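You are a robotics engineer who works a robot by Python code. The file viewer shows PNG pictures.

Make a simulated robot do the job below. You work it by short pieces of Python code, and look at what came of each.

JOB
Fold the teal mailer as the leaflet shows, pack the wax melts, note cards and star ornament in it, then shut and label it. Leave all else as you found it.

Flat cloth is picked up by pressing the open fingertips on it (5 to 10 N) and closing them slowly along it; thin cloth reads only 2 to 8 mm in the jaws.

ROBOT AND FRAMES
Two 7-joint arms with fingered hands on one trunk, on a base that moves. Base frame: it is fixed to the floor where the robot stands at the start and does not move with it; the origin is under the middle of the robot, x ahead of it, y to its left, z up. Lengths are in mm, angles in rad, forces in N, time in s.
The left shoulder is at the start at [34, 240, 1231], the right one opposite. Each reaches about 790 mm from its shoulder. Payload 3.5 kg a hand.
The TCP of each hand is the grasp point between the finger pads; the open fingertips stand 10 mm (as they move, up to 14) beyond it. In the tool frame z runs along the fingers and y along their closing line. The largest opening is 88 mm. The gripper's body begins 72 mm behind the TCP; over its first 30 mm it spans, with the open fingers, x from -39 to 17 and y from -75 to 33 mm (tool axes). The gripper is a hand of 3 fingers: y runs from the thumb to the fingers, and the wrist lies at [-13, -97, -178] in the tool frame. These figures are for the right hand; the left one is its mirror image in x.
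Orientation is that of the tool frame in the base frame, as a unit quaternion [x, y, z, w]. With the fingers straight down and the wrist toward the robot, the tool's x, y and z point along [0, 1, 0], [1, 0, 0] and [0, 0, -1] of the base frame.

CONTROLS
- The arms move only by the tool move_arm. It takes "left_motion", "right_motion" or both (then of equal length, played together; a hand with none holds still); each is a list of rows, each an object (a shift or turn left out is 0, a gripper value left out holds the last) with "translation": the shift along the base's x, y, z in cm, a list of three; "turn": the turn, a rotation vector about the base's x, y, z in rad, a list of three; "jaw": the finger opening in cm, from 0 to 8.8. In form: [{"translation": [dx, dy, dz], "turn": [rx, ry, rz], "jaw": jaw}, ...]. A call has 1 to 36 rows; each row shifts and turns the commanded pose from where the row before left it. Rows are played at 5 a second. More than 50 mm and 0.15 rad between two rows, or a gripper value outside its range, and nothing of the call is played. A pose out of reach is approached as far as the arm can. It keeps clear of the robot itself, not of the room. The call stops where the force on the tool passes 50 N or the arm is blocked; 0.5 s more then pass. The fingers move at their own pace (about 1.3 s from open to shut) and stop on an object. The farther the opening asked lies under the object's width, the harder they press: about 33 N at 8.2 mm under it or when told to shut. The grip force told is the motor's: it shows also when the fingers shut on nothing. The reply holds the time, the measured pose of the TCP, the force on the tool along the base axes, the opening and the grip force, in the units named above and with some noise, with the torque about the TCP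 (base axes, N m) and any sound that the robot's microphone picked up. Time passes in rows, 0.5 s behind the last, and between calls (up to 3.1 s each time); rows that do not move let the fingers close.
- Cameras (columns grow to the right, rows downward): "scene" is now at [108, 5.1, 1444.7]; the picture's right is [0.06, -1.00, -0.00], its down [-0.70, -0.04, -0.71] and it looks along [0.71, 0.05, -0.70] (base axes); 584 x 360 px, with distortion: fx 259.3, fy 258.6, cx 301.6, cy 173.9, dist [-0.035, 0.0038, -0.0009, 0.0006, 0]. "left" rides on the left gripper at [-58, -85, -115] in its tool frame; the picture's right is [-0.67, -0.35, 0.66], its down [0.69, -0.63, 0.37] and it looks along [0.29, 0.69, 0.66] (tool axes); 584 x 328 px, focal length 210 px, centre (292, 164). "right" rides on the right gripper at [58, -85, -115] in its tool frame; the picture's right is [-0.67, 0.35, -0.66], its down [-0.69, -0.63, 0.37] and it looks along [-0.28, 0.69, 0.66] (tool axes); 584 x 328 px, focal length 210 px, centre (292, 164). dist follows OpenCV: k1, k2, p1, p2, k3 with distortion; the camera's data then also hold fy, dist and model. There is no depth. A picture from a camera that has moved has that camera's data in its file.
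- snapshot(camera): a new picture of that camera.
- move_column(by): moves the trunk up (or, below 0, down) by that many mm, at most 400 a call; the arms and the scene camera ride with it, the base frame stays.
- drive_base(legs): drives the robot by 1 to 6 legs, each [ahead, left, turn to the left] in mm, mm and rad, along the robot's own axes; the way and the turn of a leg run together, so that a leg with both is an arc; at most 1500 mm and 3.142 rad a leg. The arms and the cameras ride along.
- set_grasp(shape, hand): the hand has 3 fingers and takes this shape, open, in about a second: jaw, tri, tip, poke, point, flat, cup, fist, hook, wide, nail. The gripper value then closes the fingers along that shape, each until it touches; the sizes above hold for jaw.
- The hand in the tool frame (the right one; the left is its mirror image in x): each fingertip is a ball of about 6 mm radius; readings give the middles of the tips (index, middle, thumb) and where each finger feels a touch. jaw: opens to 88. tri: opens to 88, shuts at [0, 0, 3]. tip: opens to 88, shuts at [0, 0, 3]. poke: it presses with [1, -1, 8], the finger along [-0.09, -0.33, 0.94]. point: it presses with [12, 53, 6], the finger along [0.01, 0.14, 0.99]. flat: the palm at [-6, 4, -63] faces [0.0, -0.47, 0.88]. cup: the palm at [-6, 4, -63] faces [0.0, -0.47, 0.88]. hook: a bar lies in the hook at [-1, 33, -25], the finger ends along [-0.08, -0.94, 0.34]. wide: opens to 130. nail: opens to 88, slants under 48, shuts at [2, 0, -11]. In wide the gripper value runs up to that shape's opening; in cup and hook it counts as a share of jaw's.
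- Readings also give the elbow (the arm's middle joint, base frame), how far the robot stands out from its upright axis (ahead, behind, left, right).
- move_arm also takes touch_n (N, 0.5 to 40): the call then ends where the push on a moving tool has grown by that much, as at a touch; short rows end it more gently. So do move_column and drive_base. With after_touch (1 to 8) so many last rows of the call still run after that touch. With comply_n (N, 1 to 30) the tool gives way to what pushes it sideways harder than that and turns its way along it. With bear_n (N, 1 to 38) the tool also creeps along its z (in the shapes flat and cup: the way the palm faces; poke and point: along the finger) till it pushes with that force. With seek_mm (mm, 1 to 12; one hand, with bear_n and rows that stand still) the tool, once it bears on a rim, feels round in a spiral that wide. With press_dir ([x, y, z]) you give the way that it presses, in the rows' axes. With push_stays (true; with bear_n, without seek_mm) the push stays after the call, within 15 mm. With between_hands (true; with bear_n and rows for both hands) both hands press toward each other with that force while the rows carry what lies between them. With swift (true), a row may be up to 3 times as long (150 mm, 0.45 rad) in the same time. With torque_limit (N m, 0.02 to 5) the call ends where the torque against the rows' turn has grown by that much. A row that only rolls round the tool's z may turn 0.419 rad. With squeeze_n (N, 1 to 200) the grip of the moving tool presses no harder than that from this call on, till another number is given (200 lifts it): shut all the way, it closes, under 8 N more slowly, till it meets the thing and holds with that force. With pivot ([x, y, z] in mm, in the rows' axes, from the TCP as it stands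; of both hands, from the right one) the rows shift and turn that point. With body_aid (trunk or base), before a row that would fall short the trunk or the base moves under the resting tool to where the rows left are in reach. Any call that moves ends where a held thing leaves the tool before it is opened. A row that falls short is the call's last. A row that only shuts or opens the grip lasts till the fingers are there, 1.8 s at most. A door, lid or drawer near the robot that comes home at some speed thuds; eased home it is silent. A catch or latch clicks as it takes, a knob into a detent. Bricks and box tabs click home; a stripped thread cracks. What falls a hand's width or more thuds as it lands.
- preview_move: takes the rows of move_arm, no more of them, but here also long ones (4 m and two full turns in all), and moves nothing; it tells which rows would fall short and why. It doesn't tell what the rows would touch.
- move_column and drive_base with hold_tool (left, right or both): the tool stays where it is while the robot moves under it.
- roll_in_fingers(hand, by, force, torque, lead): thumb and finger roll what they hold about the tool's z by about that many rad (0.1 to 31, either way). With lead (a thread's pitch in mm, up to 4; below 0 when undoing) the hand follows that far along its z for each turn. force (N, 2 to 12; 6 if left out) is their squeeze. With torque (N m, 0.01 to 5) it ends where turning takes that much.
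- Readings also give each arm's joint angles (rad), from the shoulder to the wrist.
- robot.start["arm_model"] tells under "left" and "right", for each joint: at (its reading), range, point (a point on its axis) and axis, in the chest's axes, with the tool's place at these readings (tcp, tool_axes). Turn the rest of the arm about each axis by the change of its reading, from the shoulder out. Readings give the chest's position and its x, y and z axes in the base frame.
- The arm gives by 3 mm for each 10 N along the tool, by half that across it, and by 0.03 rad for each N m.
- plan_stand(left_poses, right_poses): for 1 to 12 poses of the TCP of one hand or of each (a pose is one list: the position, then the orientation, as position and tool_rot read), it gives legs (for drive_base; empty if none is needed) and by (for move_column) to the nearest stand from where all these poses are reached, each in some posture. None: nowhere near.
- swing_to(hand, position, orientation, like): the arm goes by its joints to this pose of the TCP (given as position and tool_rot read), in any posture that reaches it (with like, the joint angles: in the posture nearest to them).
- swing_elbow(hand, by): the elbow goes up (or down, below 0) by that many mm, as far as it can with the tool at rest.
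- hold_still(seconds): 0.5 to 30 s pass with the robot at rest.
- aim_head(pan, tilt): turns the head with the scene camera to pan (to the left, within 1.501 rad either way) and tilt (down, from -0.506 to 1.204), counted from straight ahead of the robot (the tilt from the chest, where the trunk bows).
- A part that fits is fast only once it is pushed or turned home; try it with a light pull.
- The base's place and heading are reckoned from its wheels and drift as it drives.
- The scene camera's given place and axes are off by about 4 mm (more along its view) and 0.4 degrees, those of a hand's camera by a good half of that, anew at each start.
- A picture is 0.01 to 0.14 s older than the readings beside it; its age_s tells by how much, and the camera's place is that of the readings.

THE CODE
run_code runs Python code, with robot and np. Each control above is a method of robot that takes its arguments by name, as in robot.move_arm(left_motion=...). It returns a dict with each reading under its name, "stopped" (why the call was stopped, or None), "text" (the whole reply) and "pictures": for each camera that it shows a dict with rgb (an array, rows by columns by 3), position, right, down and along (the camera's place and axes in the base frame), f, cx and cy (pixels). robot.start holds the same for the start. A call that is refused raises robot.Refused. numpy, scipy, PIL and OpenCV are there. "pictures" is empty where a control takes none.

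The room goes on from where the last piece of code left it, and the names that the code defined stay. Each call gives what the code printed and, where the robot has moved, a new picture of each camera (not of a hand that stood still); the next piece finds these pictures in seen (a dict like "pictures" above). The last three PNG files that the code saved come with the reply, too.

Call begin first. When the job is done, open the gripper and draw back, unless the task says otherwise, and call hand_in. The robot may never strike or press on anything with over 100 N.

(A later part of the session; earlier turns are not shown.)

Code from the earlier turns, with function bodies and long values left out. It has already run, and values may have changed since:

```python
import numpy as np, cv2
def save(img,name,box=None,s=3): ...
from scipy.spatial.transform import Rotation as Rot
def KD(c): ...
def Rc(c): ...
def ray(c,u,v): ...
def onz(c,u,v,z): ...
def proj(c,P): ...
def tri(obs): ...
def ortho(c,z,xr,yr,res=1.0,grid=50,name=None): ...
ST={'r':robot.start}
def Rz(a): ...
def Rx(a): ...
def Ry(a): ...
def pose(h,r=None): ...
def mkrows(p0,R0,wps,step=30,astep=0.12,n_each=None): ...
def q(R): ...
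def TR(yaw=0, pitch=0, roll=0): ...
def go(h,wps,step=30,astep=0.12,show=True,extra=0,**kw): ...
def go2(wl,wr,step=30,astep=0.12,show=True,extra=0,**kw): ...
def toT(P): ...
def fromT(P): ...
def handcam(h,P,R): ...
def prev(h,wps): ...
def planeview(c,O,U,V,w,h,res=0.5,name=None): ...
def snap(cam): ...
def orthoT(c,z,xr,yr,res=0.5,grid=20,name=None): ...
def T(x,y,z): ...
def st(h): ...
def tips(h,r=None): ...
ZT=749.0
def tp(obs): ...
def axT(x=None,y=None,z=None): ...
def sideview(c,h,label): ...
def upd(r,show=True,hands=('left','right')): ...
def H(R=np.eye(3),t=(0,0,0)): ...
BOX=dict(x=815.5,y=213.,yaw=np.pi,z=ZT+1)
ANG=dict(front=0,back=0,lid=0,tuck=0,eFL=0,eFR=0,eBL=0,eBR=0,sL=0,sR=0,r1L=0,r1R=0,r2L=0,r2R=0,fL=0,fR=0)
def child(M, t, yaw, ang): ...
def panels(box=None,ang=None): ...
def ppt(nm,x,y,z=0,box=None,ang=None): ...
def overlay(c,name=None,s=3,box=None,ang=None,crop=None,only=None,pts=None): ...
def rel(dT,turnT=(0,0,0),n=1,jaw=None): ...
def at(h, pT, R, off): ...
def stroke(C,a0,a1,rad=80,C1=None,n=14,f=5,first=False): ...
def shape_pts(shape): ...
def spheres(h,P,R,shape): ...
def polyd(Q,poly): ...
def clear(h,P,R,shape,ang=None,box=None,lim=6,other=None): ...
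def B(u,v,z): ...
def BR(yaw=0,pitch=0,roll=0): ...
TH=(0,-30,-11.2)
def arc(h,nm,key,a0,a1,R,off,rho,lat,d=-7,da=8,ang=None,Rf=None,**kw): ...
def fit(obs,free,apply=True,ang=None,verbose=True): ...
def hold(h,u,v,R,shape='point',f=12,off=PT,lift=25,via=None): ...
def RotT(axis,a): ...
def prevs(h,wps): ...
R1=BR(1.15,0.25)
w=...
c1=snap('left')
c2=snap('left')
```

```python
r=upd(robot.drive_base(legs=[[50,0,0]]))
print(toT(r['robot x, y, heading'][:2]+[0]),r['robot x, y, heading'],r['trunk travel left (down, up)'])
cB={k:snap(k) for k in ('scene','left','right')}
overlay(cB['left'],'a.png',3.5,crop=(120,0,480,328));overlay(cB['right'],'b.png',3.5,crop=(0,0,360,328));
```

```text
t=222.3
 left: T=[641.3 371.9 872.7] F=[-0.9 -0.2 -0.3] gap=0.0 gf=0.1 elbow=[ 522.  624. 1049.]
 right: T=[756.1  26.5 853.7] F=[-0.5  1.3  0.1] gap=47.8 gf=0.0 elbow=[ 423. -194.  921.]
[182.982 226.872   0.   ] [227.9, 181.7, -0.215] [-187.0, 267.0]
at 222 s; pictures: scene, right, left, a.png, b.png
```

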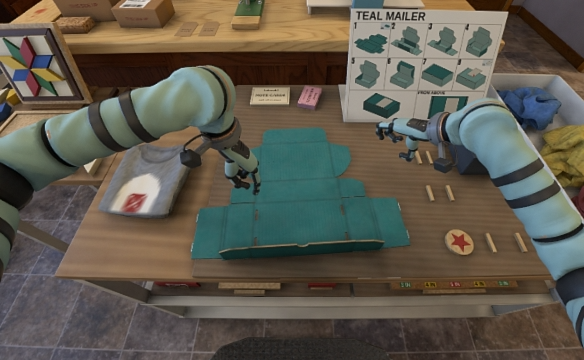

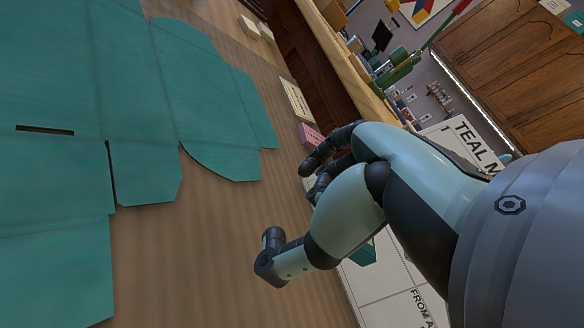

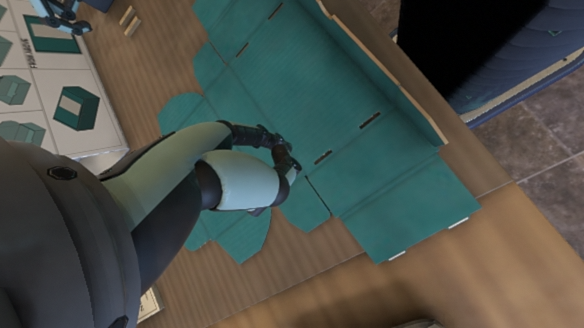

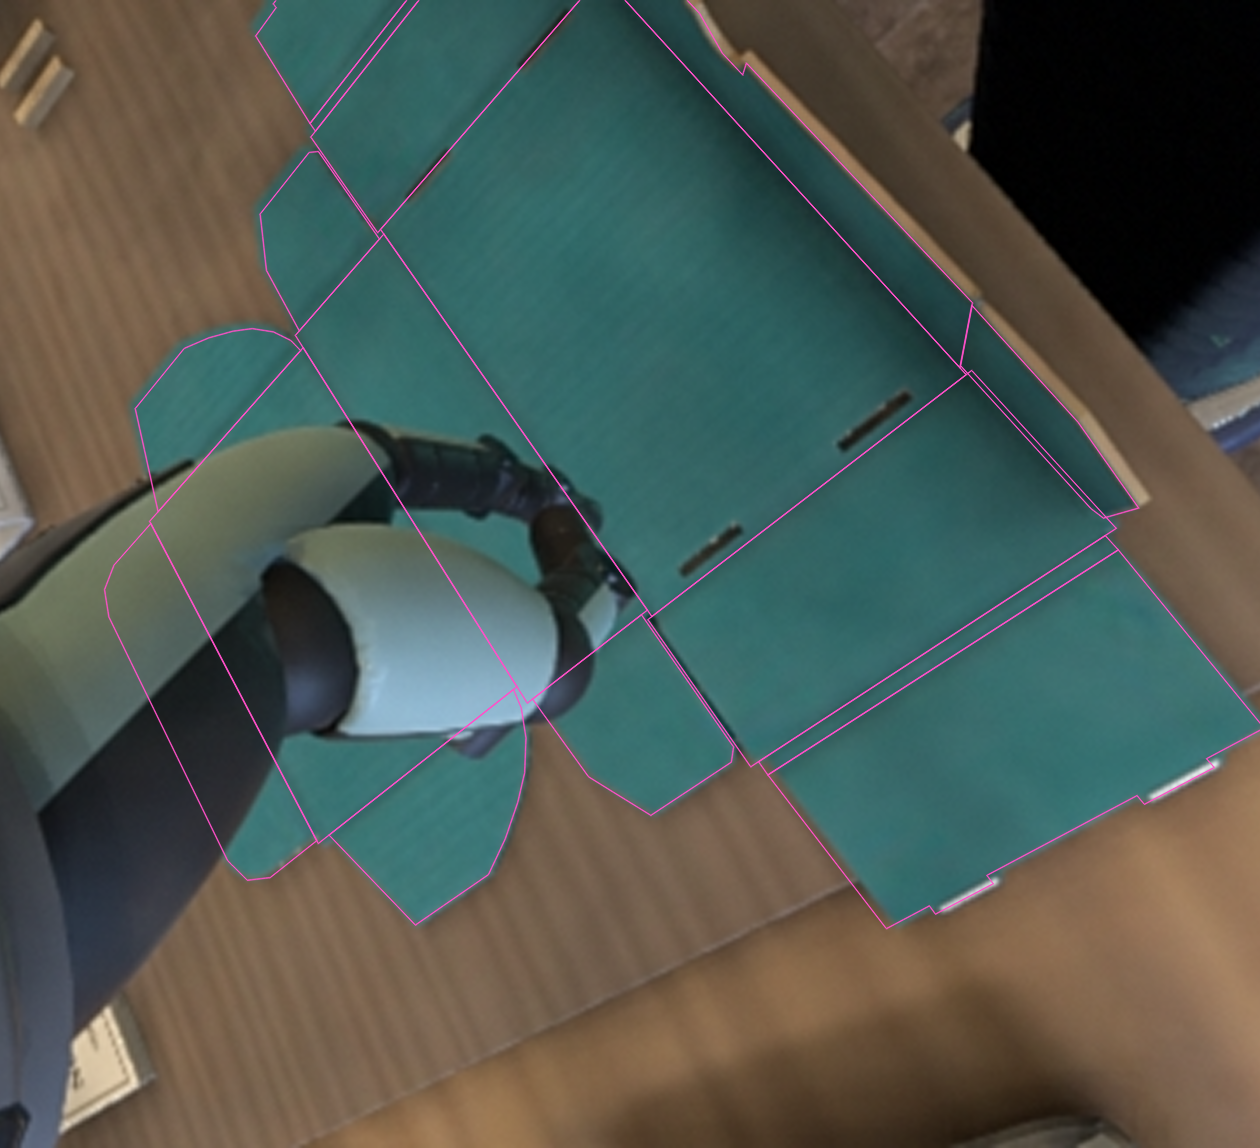

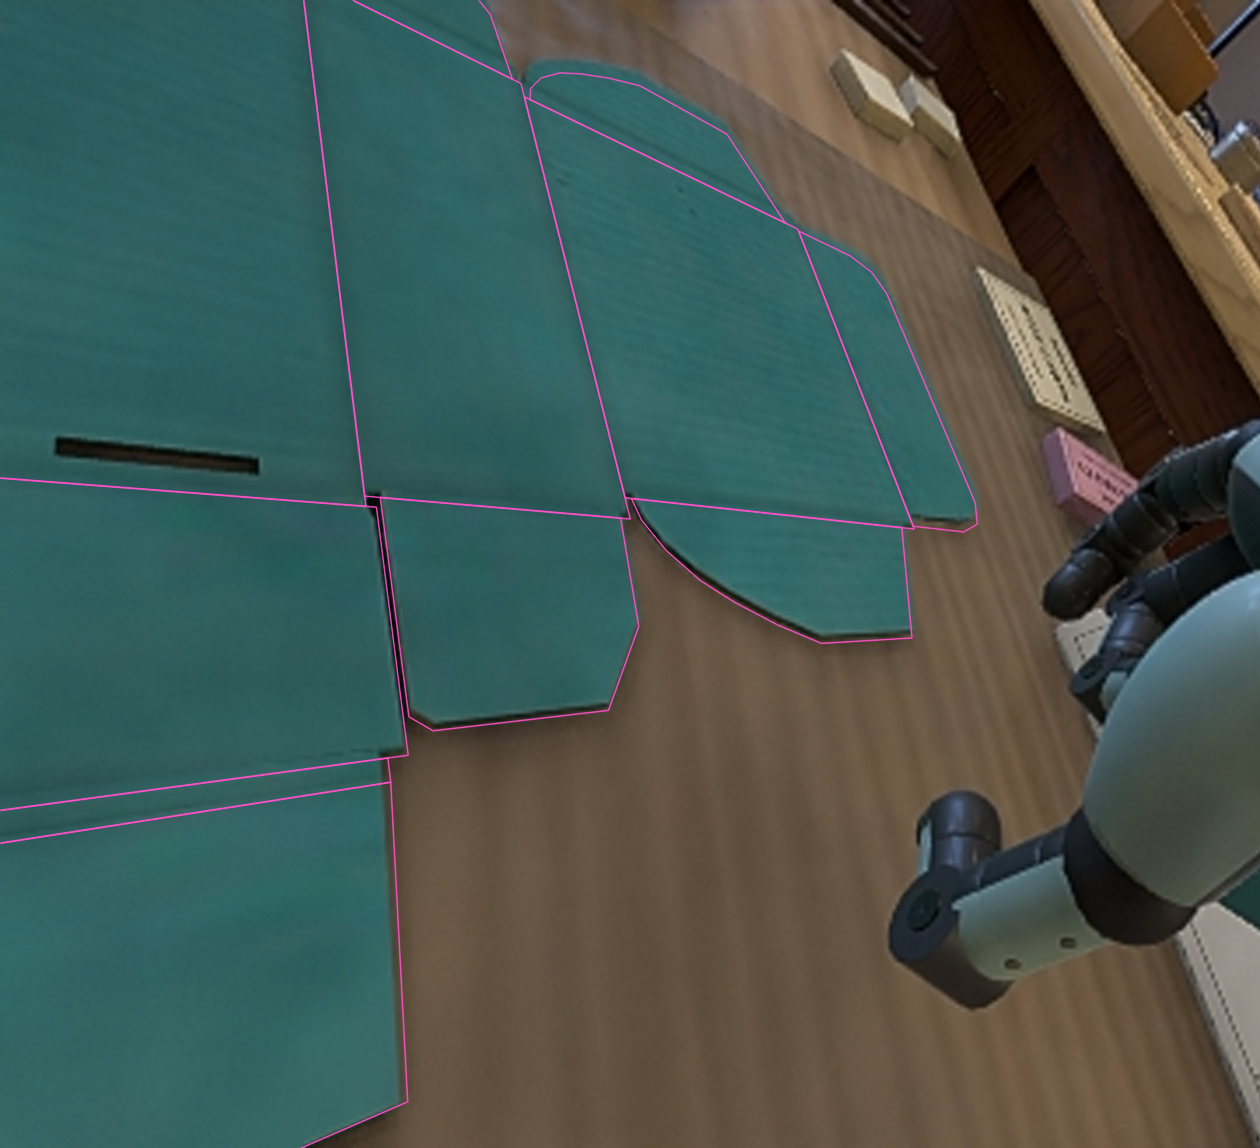

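```python
ANG['front']=89; BOX['y']+=0.7
RH=BR(-1.45,-0.2)
hold('left',10,25,RH,f=14,lift=20)
R1=BR(1.15,0.25)
w=[(at('right',B(205,-172,40),R1,TH),R1),(at('right',B(205,-172,12),R1,TH),R1)]
w2=[(at('right',B(212,-137,6),R1,TH),R1)]
for th in (10,20,40,60,80):
    R=RotT((0,-1,0),np.radians(th)*0.8)@BR(1.15,0.35)
    p=ppt('fR',43,80,-8,ang=dict(back=th)); P=at('right',p,R,TH); w2.append((P,R))
print(prevs('right',w+w2))
```

```text
t=226.7
 left: T=[616.1 306.3 765.6] F=[ 0.8  2.4 13.3] gap=80.6 gf=0.1 elbow=[467. 619. 936.]
  > left_mean force: [0.37, 3.05, 11.5]
  > left_still pressing with: 14
  > left_touch: [[-11.2, 57.1, 4.0], -, -]
  > right_mean force: [-0.04, 0.15, -0.03]
every row is in reach
at 227 s; pictures: scene, left
```

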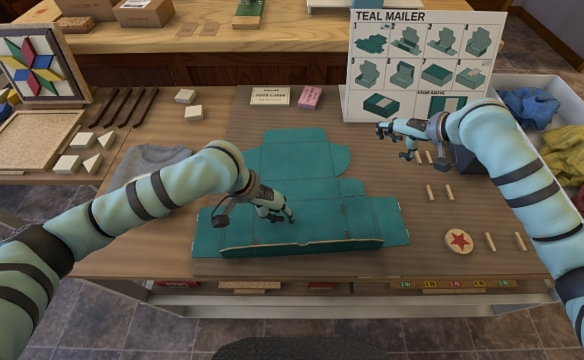

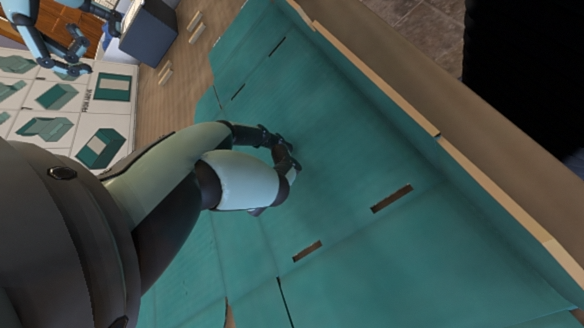

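```python
r=go('right',w,step=20,show=False)
r=upd(robot.move_arm(right_motion=[{}]*6,bear_n=2,press_dir=[0,0,-1]),True,('right',))
print(tips('right'))
c1=snap('right')
d=B(212,-138,6)-B(205,-172,6)
r=upd(robot.move_arm(right_motion=rel(d,n=10)+[{}]*2,bear_n=2,press_dir=[0,0,-1]))
print(tips('right'))
c2=snap('right')
save(np.hstack([c1['rgb'][100:320,150:380],c2['rgb'][100:320,150:380]]),'a.png',None,3)
```

```text
> left_still pressing with: 14
  > left_still pressing with: 14
t=230.5
 right: T=[832.2 102.4 755.6] F=[0.2 0.  0.5] gap=47.8 gf=0.1 elbow=[514. -70. 939.]
  > left_mean force: [0.23, 4.19, 14.07]
  > left_still pressing with: 14
  > left_touch: [[-11.1, 58.6, 4.0], -, -]
  > right_mean force: [-0.11, 0.01, 0.18]
[[841.605 127.739 772.704]
 [834.151  88.173 793.941]
 [821.576  73.801 758.743]]
t=233.4
 left: T=[615.5 306.3 765.6] F=[-2.1  3.8 13.9] gap=80.5 gf=0.0 elbow=[467. 618. 937.]
 right: T=[837.  135.1 751.4] F=[ 3.1 -5.5  1.5] gap=48.6 gf=0.0 elbow=[519. -45. 944.]
  > left_mean force: [-0.84, 4.67, 15.01]
  > left_still pressing with: 14
  > left_touch: [[-11.1, 57.1, 4.6], -, -]
  > right_mean force: [1.91, -5.99, 1.61]
  > right_touch: [-, -, [1.6, -28.6, -5.0]]
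[[846.317 160.446 768.45 ]
 [839.026 120.896 789.774]
 [826.734 105.51  755.134]]
at 233 s; pictures: scene, right, a.png
```

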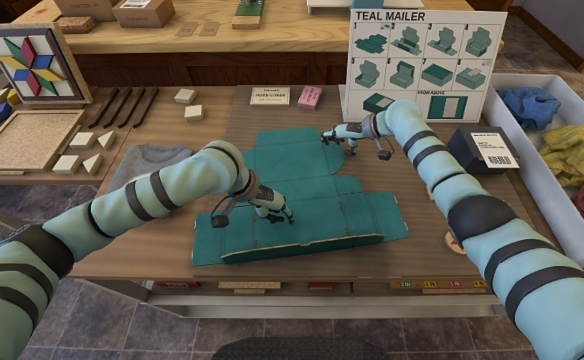

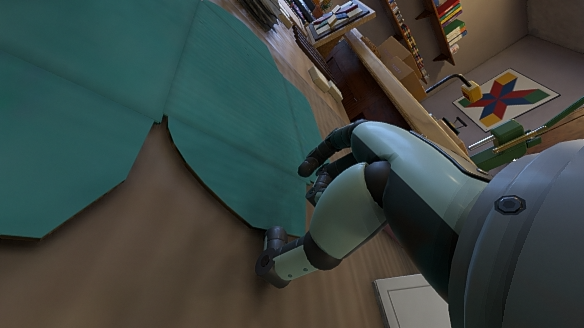

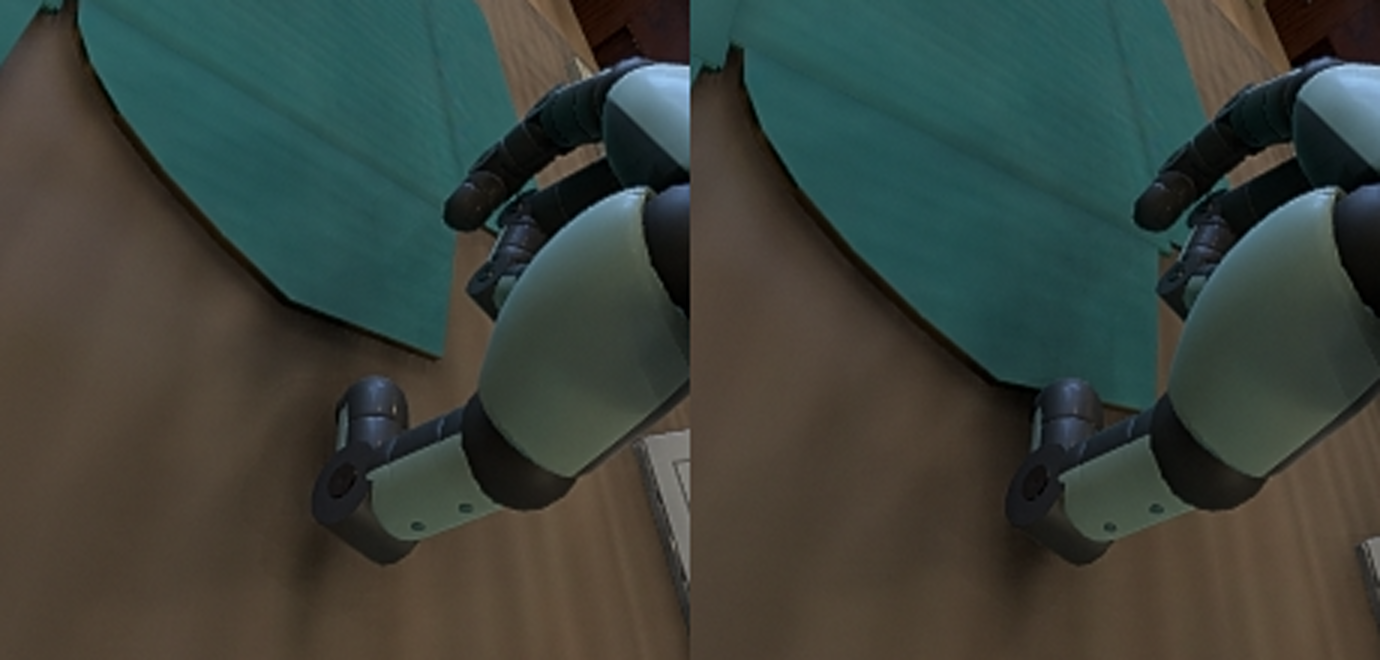

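```python
r=upd(robot.move_arm(right_motion=rel((0,0,10),n=5)+[{}]*2))
c1=snap('right')
print(tips('right'))
save(c1['rgb'][100:320,150:380],'a.png',None,4)
```

```text
t=236.1
 left: T=[616.1 307.2 765.8] F=[-0.6  3.8 13.7] gap=0.0 gf=0.0 elbow=[467. 618. 937.]
 right: T=[836.6 137.6 761.6] F=[-0.3  0.2  0.5] gap=48.5 gf=0.0 elbow=[516. -50. 943.]
  > left_mean force: [-1.02, 4.64, 13.58]
  > left_still pressing with: 14
  > left_touch: [[-11.3, 57.8, 4.1], -, -]
  > right_mean force: [-0.09, -0.6, -0.08]
[[845.858 163.072 778.547]
 [838.566 123.607 800.03 ]
 [825.255 106.779 764.333]]
at 236 s; pictures: scene, right, left, a.png
```

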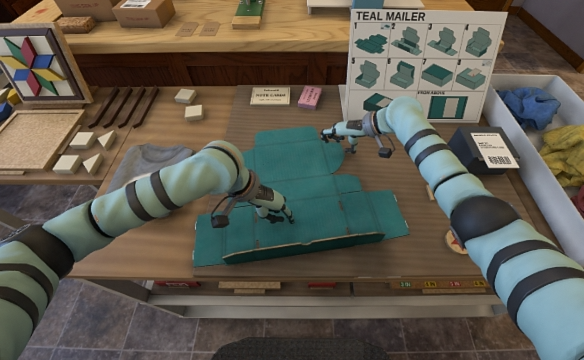

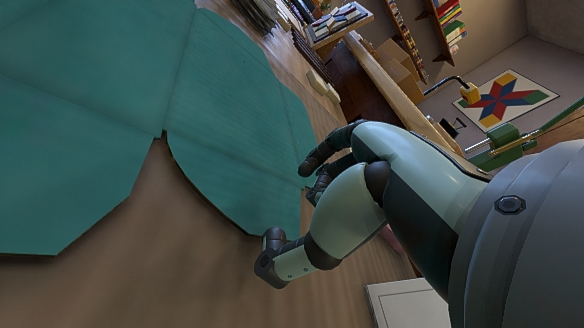

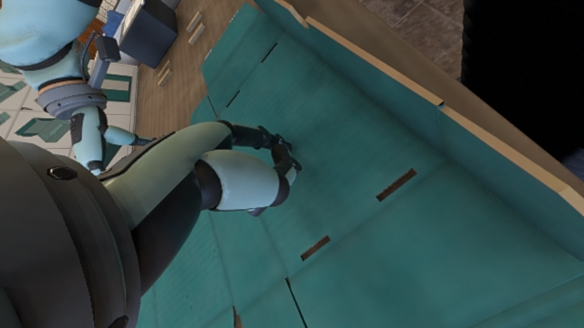

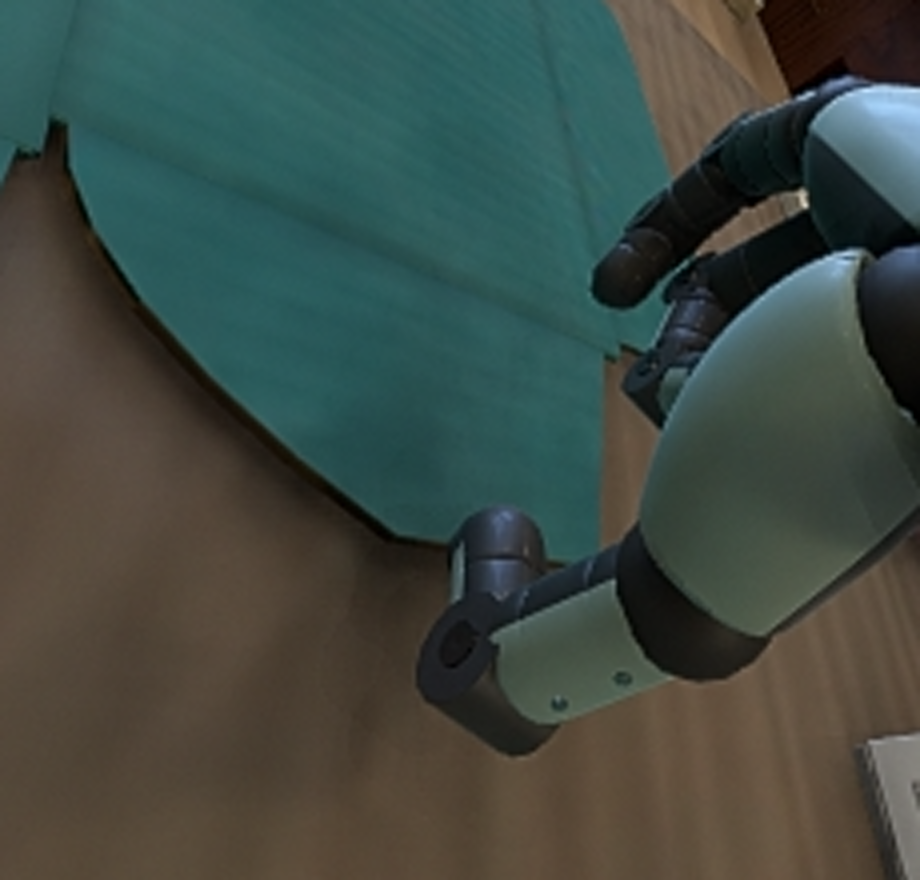

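```python
r=go('right',[(pose('right')[0]+fromT([-5,-50,50]),None)],show=False)
r=go('left',[(pose('left')[0]+[0,0,40],None),(at('left',B(0,100,120),BR(-0.8,-0.1),(0,0,0)),BR(-0.8,-0.1))])
r=upd(robot.set_grasp(shape='jaw',hand='left'),False)
cB={k:snap(k) for k in ('scene','left','right')}
BOX['yaw']=0.14
overlay(cB['left'],'a.png',3.5,crop=(200,0,584,328));overlay(cB['right'],'b.png',3.5,crop=(0,0,360,328));
```

```text
> left_still pressing with: 14
  > left_still pressing with: 14
t=239.1
 left: T=[598.  330.  863.4] F=[ 0.   0.  -0.6] gap=80.4 gf=0.0 elbow=[468. 658. 994.]
at 240 s; pictures: scene, right, left, a.png, b.png
```

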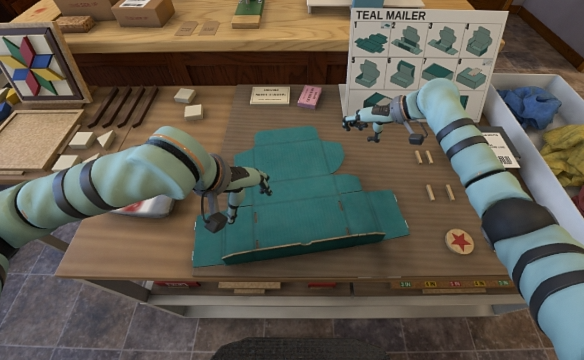

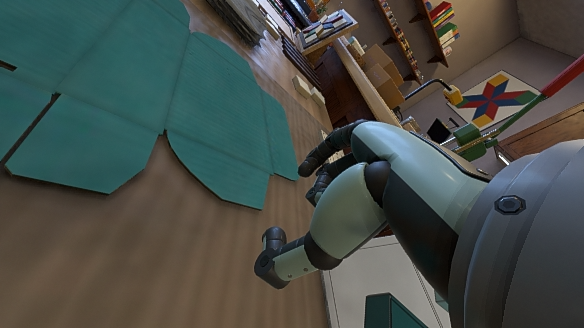

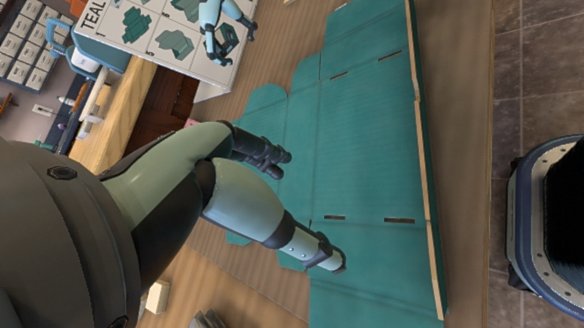

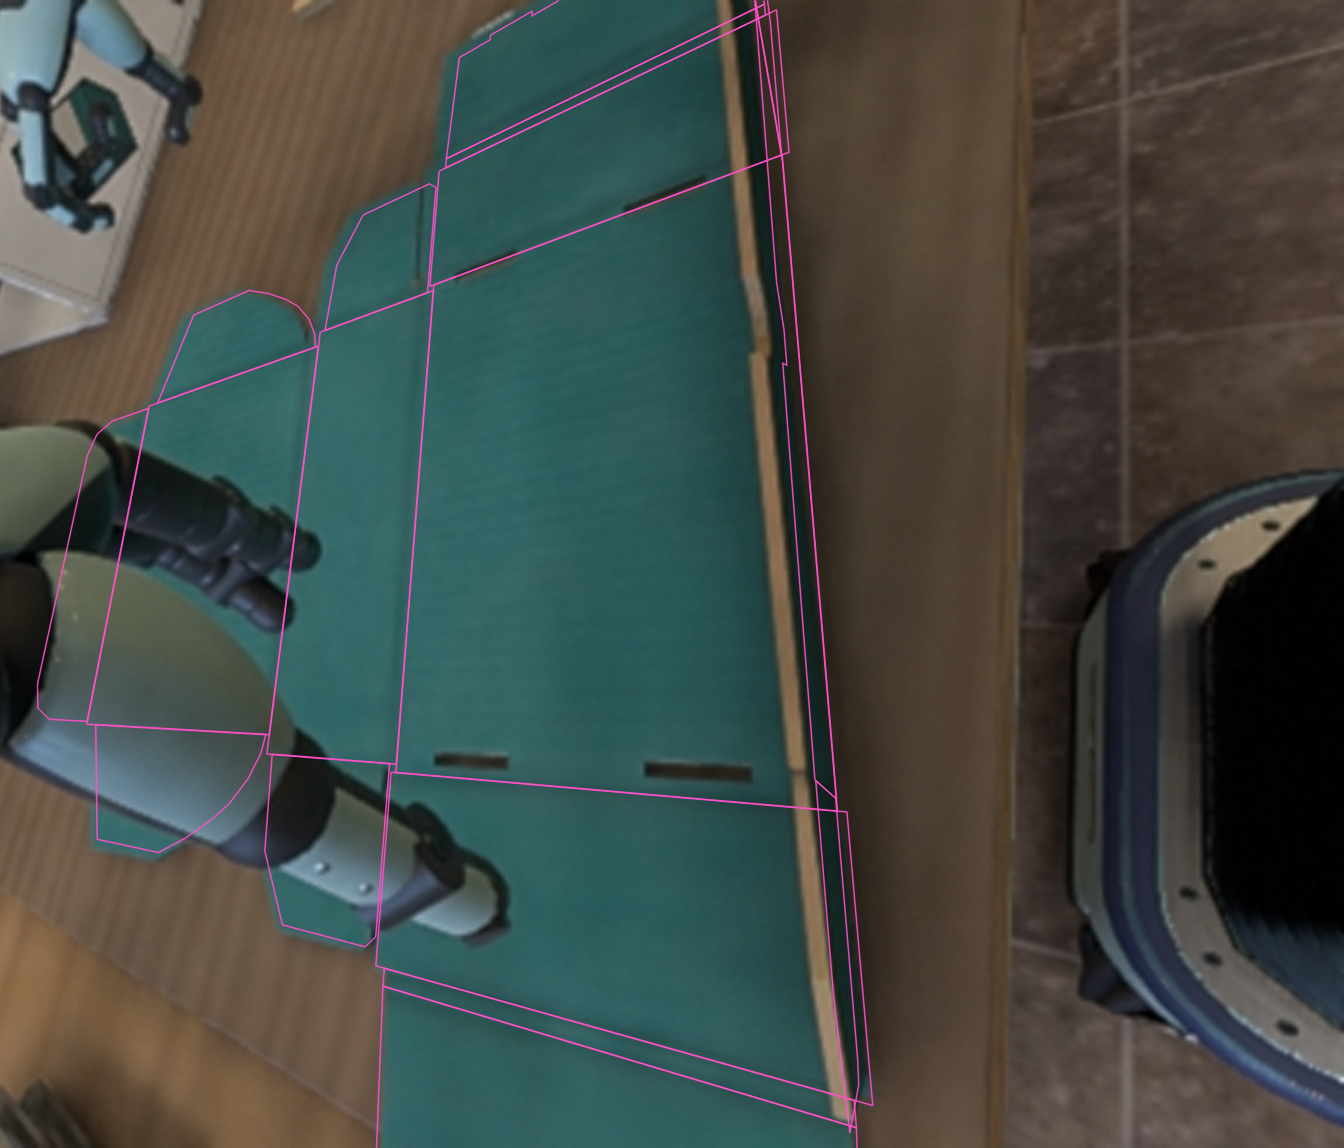

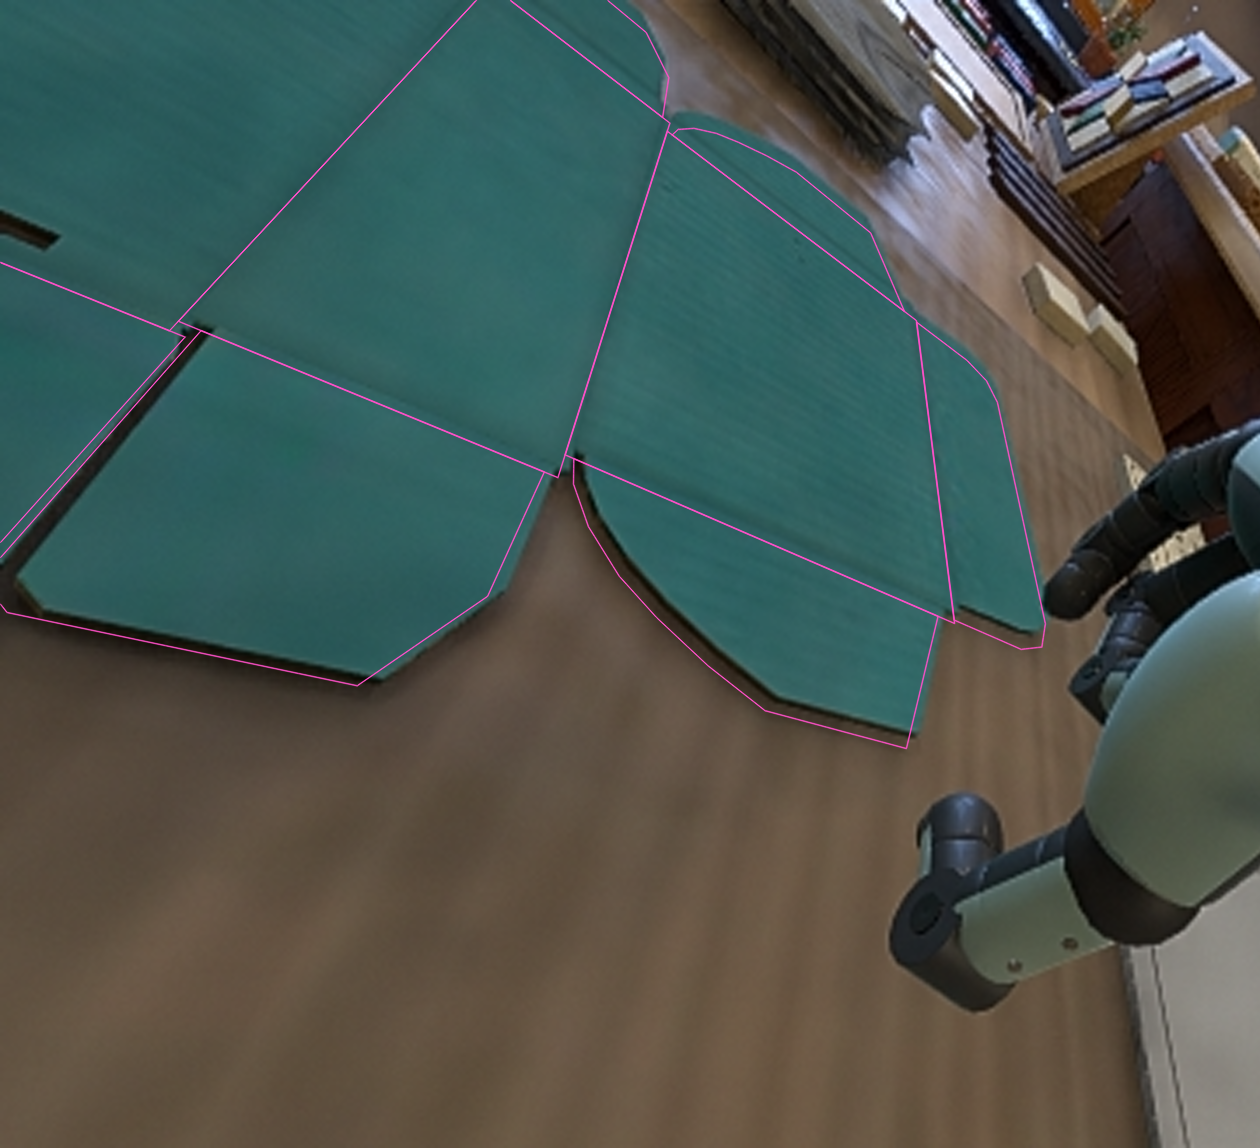

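```python
def ob(c,s,x0=0,y0=0):
    return lambda nm,xy,u,v:(c,nm,xy,(x0+u/s,y0+v/s))
SL={'LB':(35.5,99.7,0.5),'LF':(-35.5,99.7,0.5),'RB':(35.5,-99.7,0.5),'RF':(-35.5,-99.7,0.5)}
o=ob(cB['left'],3.5,200);o2=ob(cB['right'],3.5)
fit([o('base',SL['LB'],471,761),o('base',SL['LF'],698,772),o('base',SL['RB'],486,266),o('base',SL['RF'],665,194),o('front',(63.5,-103.5),799,771),o2('eBR',(63,45.5,1),380,677),o2('eBR',(63,7,1),45,608),o2('fR',(55,58,1),778,696),o2('fR',(55,104,1),916,732),o2('lid',(0,-95.5,1),578,454)],['x','y','yaw','front','fR','eBR'])
RG=BR(0,0)
PG=T(*B(-67,-26,42))
print(clear('left',PG,RG,('jaw',40)))
print(prevs('left',[(PG+[0,0,70],RG),(PG,RG),(PG+fromT([20,0,45]),TR(0,0))]))
```

```text
{'x': 606.2, 'y': 231.0, 'yaw': 0.152, 'front': 91.5, 'fR': 2.0, 'eBR': 0.8} res [1.1 1.  3.2 4.7 0.7 1.3 0.2 1.5 1.8 0.6]
[]
left hand would fall short: row 1, 2 (row 1: joint 7 at its end (1 is at the shoulder); short by 6.0 mm and 0.035 rad; another posture of the arm reaches the last pose; with body_aid the robot looks for a place from which the rows are in reach)
at 240 s; pictures: scene, left
```

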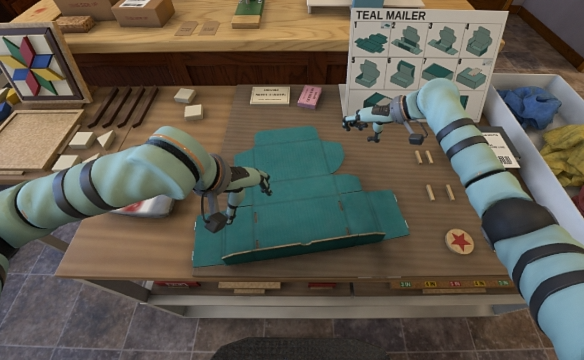

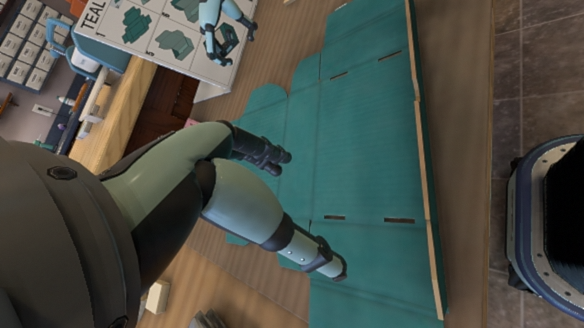

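```python
for pit,rol in ((0,-0.4),(0.2,-0.4),(0,-0.6)):
    RG=BR(-0.05,pit,rol)
    PG=T(*B(-67,-26,44))
    print(pit,rol,clear('left',PG,RG,('jaw',40)),clear('left',PG,RG,('jaw',2)))
    print(prevs('left',[(PG+[0,0,70],RG),(PG,RG),(PG+fromT([20,0,45]),TR(0,pit,rol))]))
print(ST['r']['left_joint angles'])
```

```text
0 -0.4 [] [('front', 'idx2', -0.6), ('front', 'idx3', -1.4), ('front', 'mid3', -0.6), ('front', 'th2', 5.9), ('front', 'th3', 2.1)]
every row is in reach
0.2 -0.4 [] [('front', 'idx1', 4.5), ('front', 'idx2', -3.3), ('front', 'idx3', -3.0), ('front', 'mid3', 0.5), ('front', 'th3', 1.3)]
every row is in reach
0 -0.6 [] [('front', 'idx1', 5.6), ('front', 'idx2', -0.5), ('front', 'idx3', -1.4), ('front', 'mid3', -0.6), ('front', 'th2', 5.8), ('front', 'th3', 2.1)]
every row is in reach
[0.969, 0.944, -0.806, 2.293, 1.461, -1.674, 1.157]
at 240 s; pictures: scene
```

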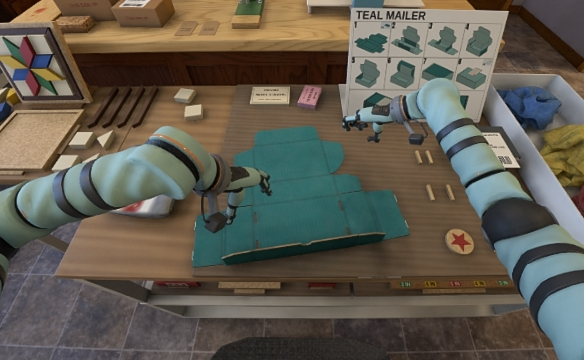

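```python
RG=BR(-0.03,0,-0.4); PG=T(*B(-67,-26,46))
r=go('left',[(PG+fromT([0,20,70]),RG,45),(PG,RG)],step=20,extra=2)
r=upd(robot.move_arm(left_motion=[{'jaw':0},{},{},{}],squeeze_n=12),True,('left',))
print(tips('left'))
r=upd(robot.move_arm(left_motion=rel((0,0,25),n=4)+[{}]*2),True,('left',))
```

```text
t=243.2
 left: T=[543.9 195.3 794.9] F=[-0.1 -0.4  0.9] gap=44.6 gf=0.2 elbow=[463. 541. 887.]
  > left_mean force: [-0.12, -0.11, -0.43]
  > right_mean force: [0.0, 0.16, -0.28]
t=246.2
 left: T=[543.8 195.4 795.1] F=[0.2 0.2 0.4] gap=0.0 gf=12.0 elbow=[463. 541. 887.]
  > left_mean force: [-0.16, -0.14, -0.09]
  > left_touch: [[-4.9, -3.1, 3.0], [9.5, -2.4, 2.7], [-0.8, -4.8, 2.6]]
  > right_mean force: [-0.01, -0.03, 0.06]
[[545.711 190.17  794.026]
 [545.065 204.156 789.038]
 [534.882 194.507 793.789]]
t=247.5
 left: T=[544.  195.9 820.3] F=[ 0.  -0.1 -0.4] gap=0.0 gf=12.1 elbow=[470. 534. 889.]
  > left_mean force: [0.04, -0.15, -0.17]
  > left_touch: [[-4.7, -1.7, 2.9], [9.7, -1.9, 1.5], [-0.2, -4.9, 2.1]]
  > right_mean force: [0.61, -0.07, -0.31]
at 248 s; pictures: scene, left
```

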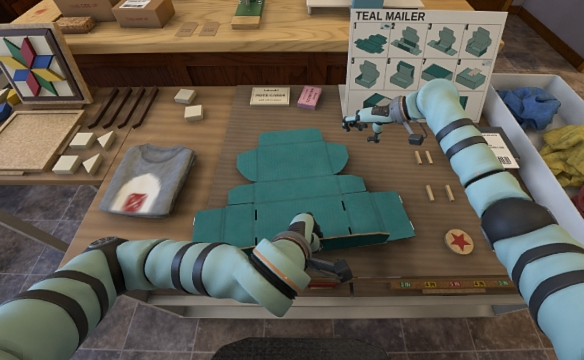

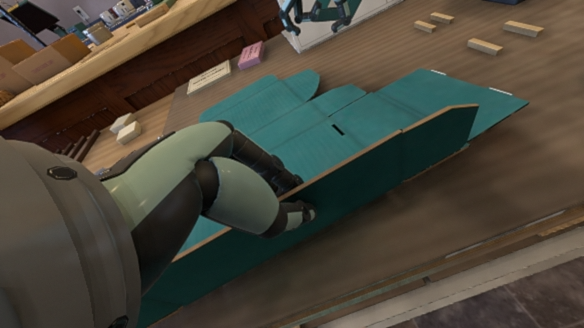

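```python
r=upd(robot.move_arm(left_motion=rel((6,8,15),(0,0,-0.09),n=6)+[{}]*2),True,('left',))
cB={k:snap(k) for k in ('scene','left','right')}
save(cB['right']['rgb'],'a.png',(0,0,360,328),3.5)
save(cB['scene']['rgb'],'b.png',(180,110,430,290),5)
```

```text
t=249.4
 left: T=[549.3 203.3 835.1] F=[ 0.1  0.6 -0.6] gap=0.0 gf=12.2 elbow=[479. 552. 910.]
  > left_mean force: [-0.5, -0.21, -0.29]
  > left_touch: [[-1.8, -1.7, 3.4], [8.1, -2.2, 2.6], [0.8, -4.8, 1.9]]
  > right_mean force: [-0.03, 0.42, 0.02]
at 249 s; pictures: scene, left, a.png, b.png
```

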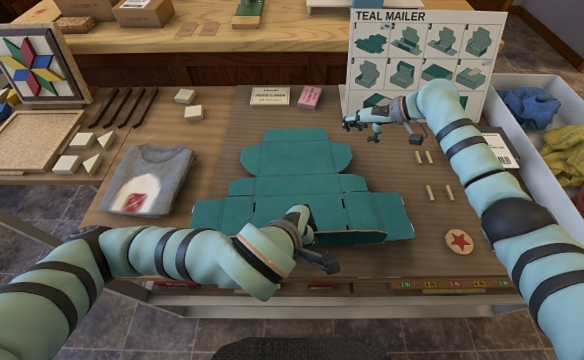

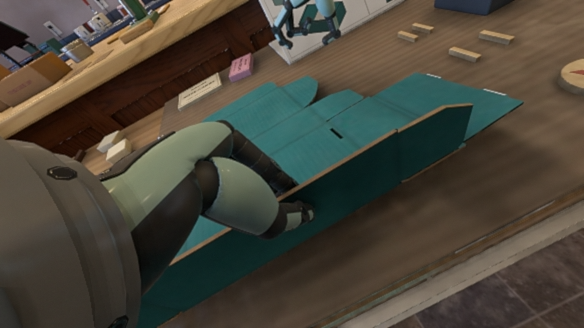

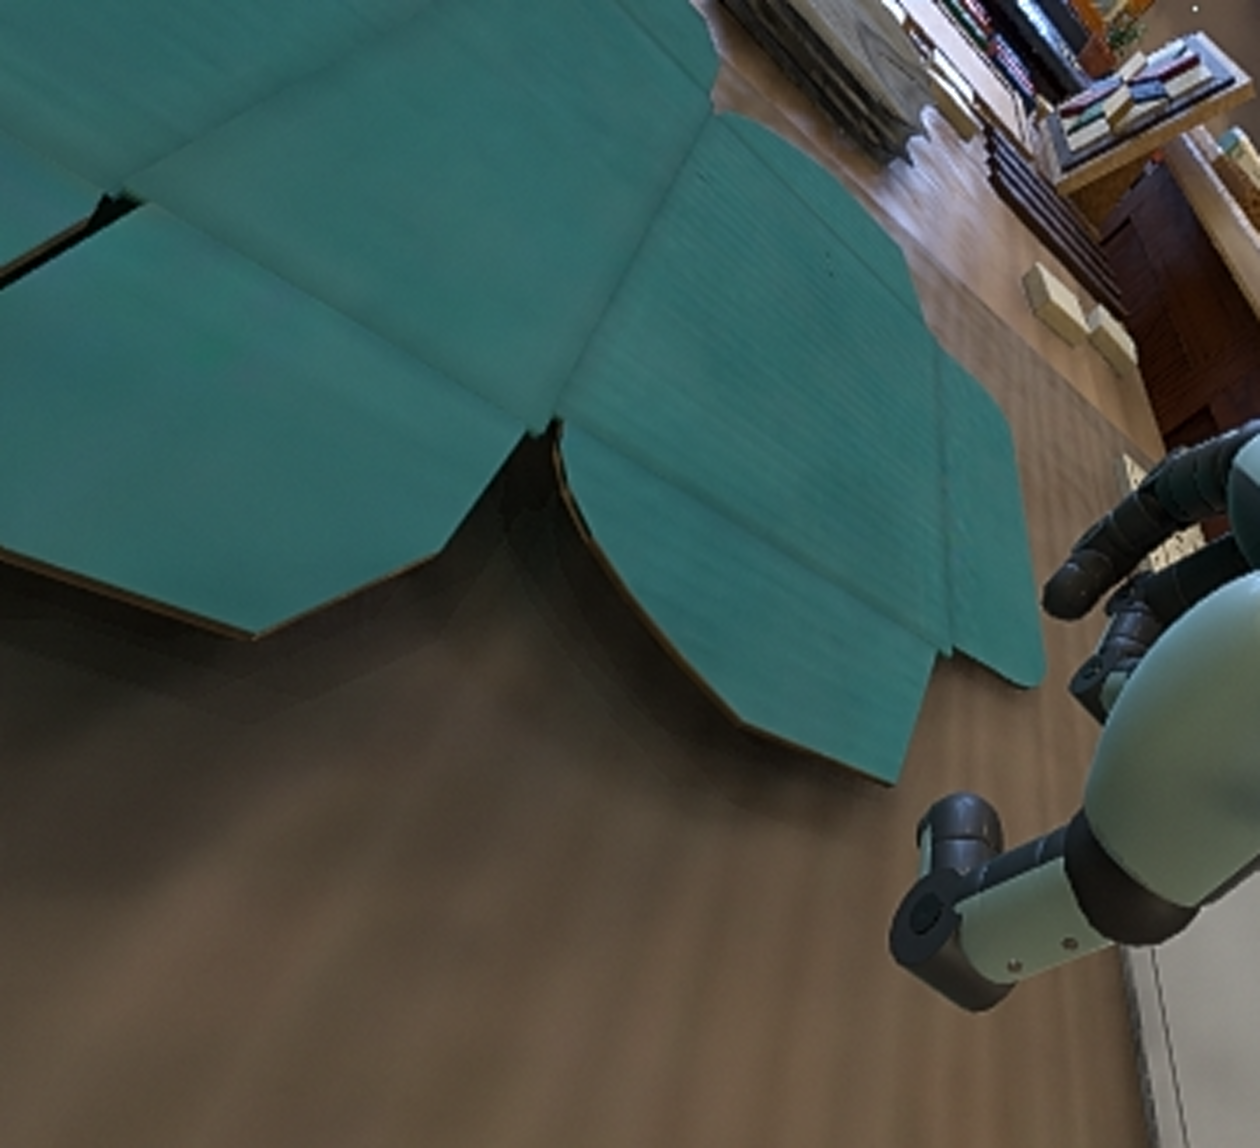

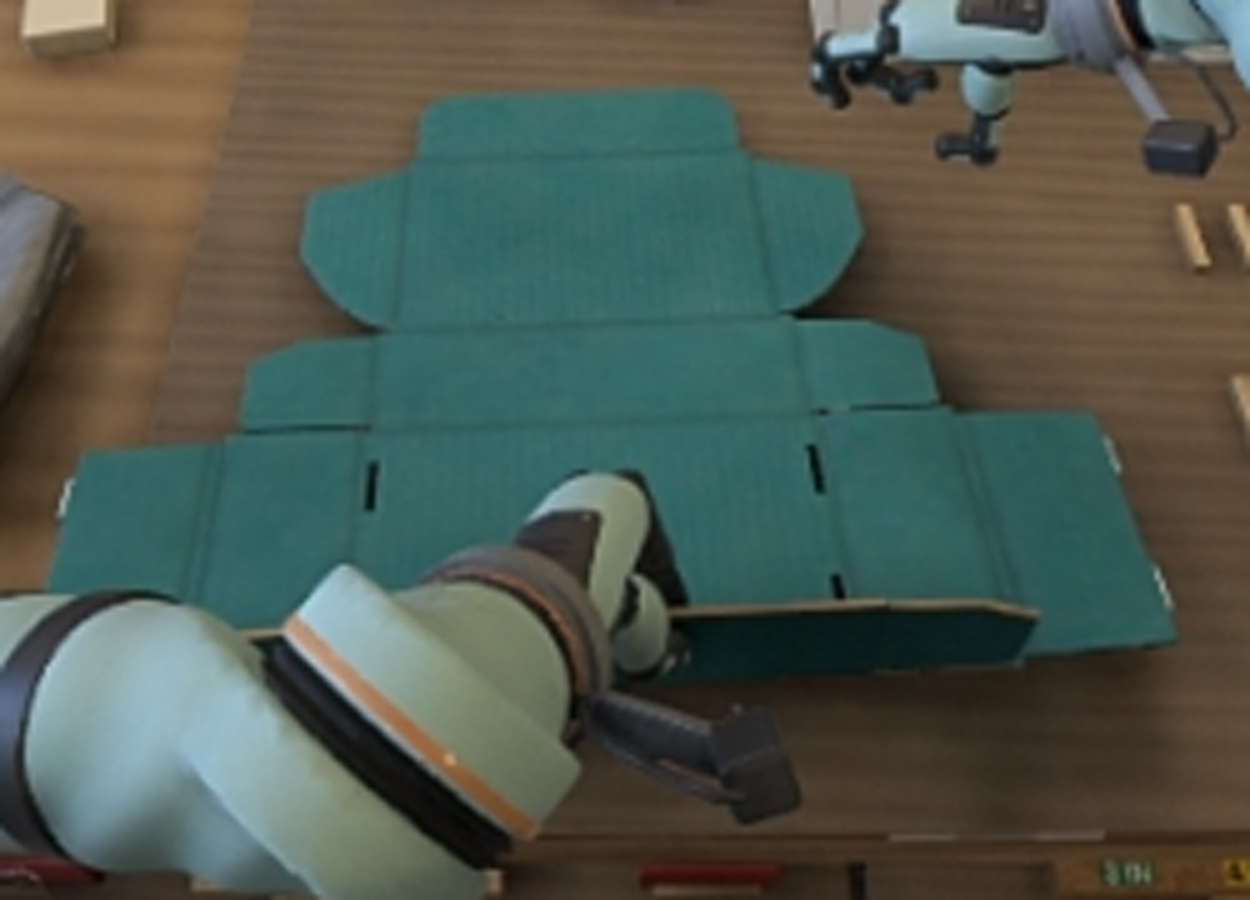

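```python
import inspect
BOX.update(rx=0.,ry=0.)
_pan0=panels
def panels(box=None,ang=None):
    b=box or BOX
    out=_pan0(dict(x=0,y=0,z=0,yaw=0),ang)
    M0=H(Rz(b['yaw'])@Ry(np.radians(b.get('ry',0)))@Rx(np.radians(b.get('rx',0))),(b['x'],b['y'],b['z']))
    return {k:(M0@M,poly) for k,(M,poly) in out.items()}
o=ob(cB['left'],1);o2=ob(cB['right'],3.5);o3=ob(cB['scene'],5,180,110)
b,a=fit([o('base',SL['RB'],336.5,131),o('r2R',(61.5,62.5,1),424,68.5),o('r2R',(61.5,-62.5,1),523,101),o2('eBR',(63,45.5,1),254,633),o2('eBR',(38,59,1),440,551),o2('fR',(55,58,1),742,719),o2('fR',(55,104,1),894,781),o2('lid',(0,-95.5,1),555,417),o2('lid',(131,-95.5,1),948,655),o2('back',(0,-103.5,1),125,195),o2('lid',(0,95.5,1),716,113)],['x','y','z','yaw','rx','ry'],apply=False,ang=dict(fR=0,eBR=0))
for nm,xy in (('fR',(55,58)),('fR',(55,104)),('eBR',(63,45.5)),('back',(64,-100)),('tuck',(56,-74)),('tuck',(56,74)),('r2L',(61,60))): print(nm,ppt(nm,*xy,box=b).round(1))
overlay(cB['scene'],'a.png',5,box=b,crop=(180,110,430,290));
```

```text
{'x': 606.2, 'y': 231.8, 'z': 785.3, 'yaw': 0.057, 'rx': -0.1, 'ry': 6.7} res [3.6 7.4 9.2 2.  0.7 2.  1.9 1.8 1.  3.5 2. ]
fR [802.9  92.4 765.2]
fR [848.5  95.  759.8]
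eBR [727.4  72.  773.2]
back [741.8 139.4 770.1]
tuck [926.2 176.  748.1]
tuck [917.7 323.8 748. ]
r2L [533.  466.  792.1]
at 249 s; pictures: a.png
```

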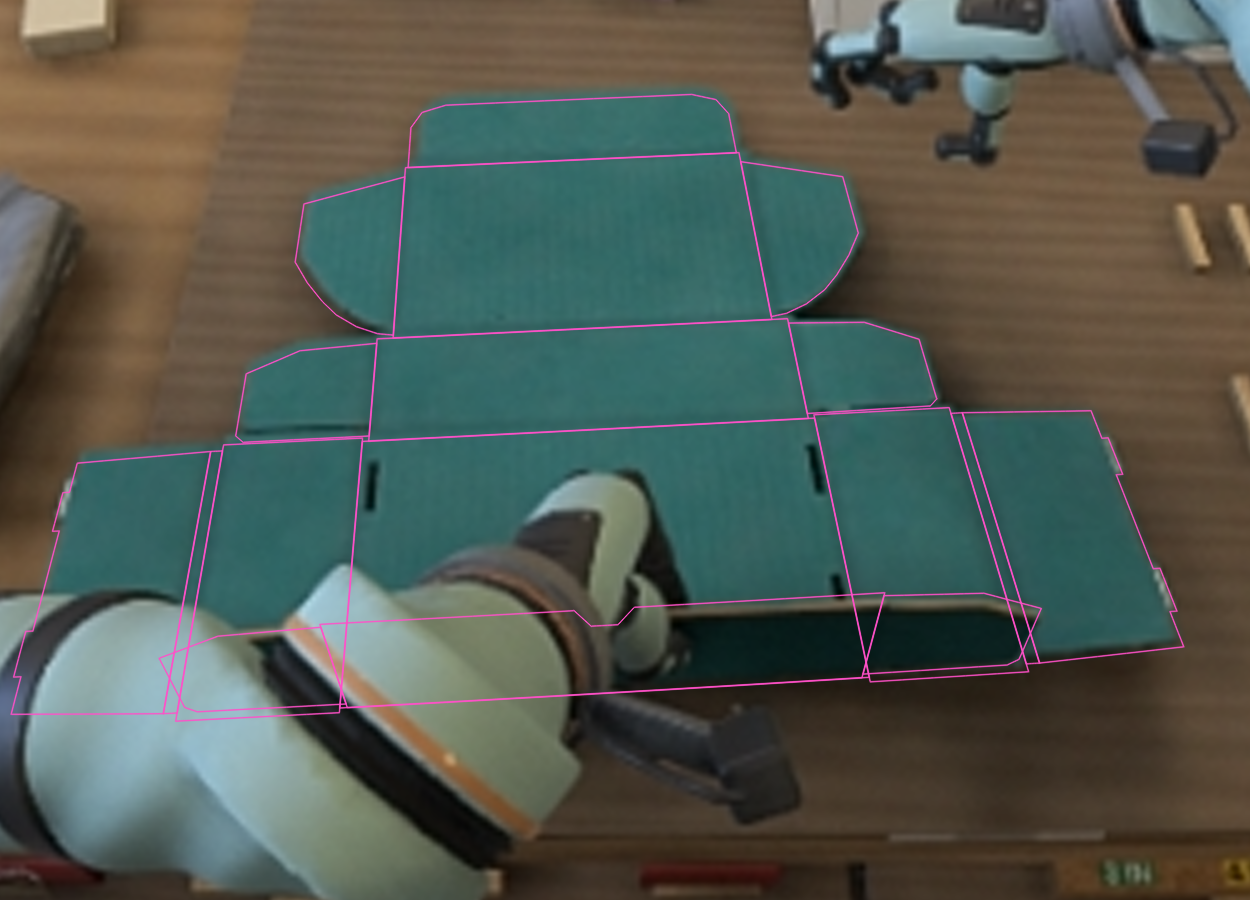

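```python
r=upd(robot.move_arm(left_motion=rel((4,0,25),(-0.06,0,-0.03),n=4)),True,('left',))
BOX.update(x=610,y=232,yaw=0.03)
R1=BR(1.1,0.27)
pin=ppt('fR',33,50); pin[2]=ZT+8
dirn=Rz(1.1+BOX['yaw'])@np.array([1,0,0.])
r=go('right',[(at('right',pin-45*dirn+[0,0,45],R1,TH),R1),(at('right',pin-45*dirn,R1,TH),R1)],step=15)
c1=snap('right')
save(c1['rgb'][60:320,100:380],'a.png',None,4)
print(tips('right'))
```

```text
t=250.6
 left: T=[555.  204.3 858.5] F=[-0.   0.2 -1.2] gap=0.0 gf=12.3 elbow=[483. 561. 921.]
  > left_touch: [[-3.8, -1.8, 2.9], [9.0, -2.8, 2.1], [1.0, -5.1, 2.1]]
t=253.2
 right: T=[790.6  97.1 755.3] F=[ 0.6 -0.3  0.8] gap=48.2 gf=0.1 elbow=[ 462. -108.  896.]
  > left_touch: [[-3.2, -1.8, 3.1], [9.0, -2.5, 1.3], [1.3, -5.5, 2.0]]
  > right_touch: [[2.9, 27.9, -3.6], -, -]
[[801.842 120.967 774.176]
 [791.169  81.933 793.352]
 [776.385  67.374 757.239]]
at 253 s; pictures: scene, right, left, a.png
```

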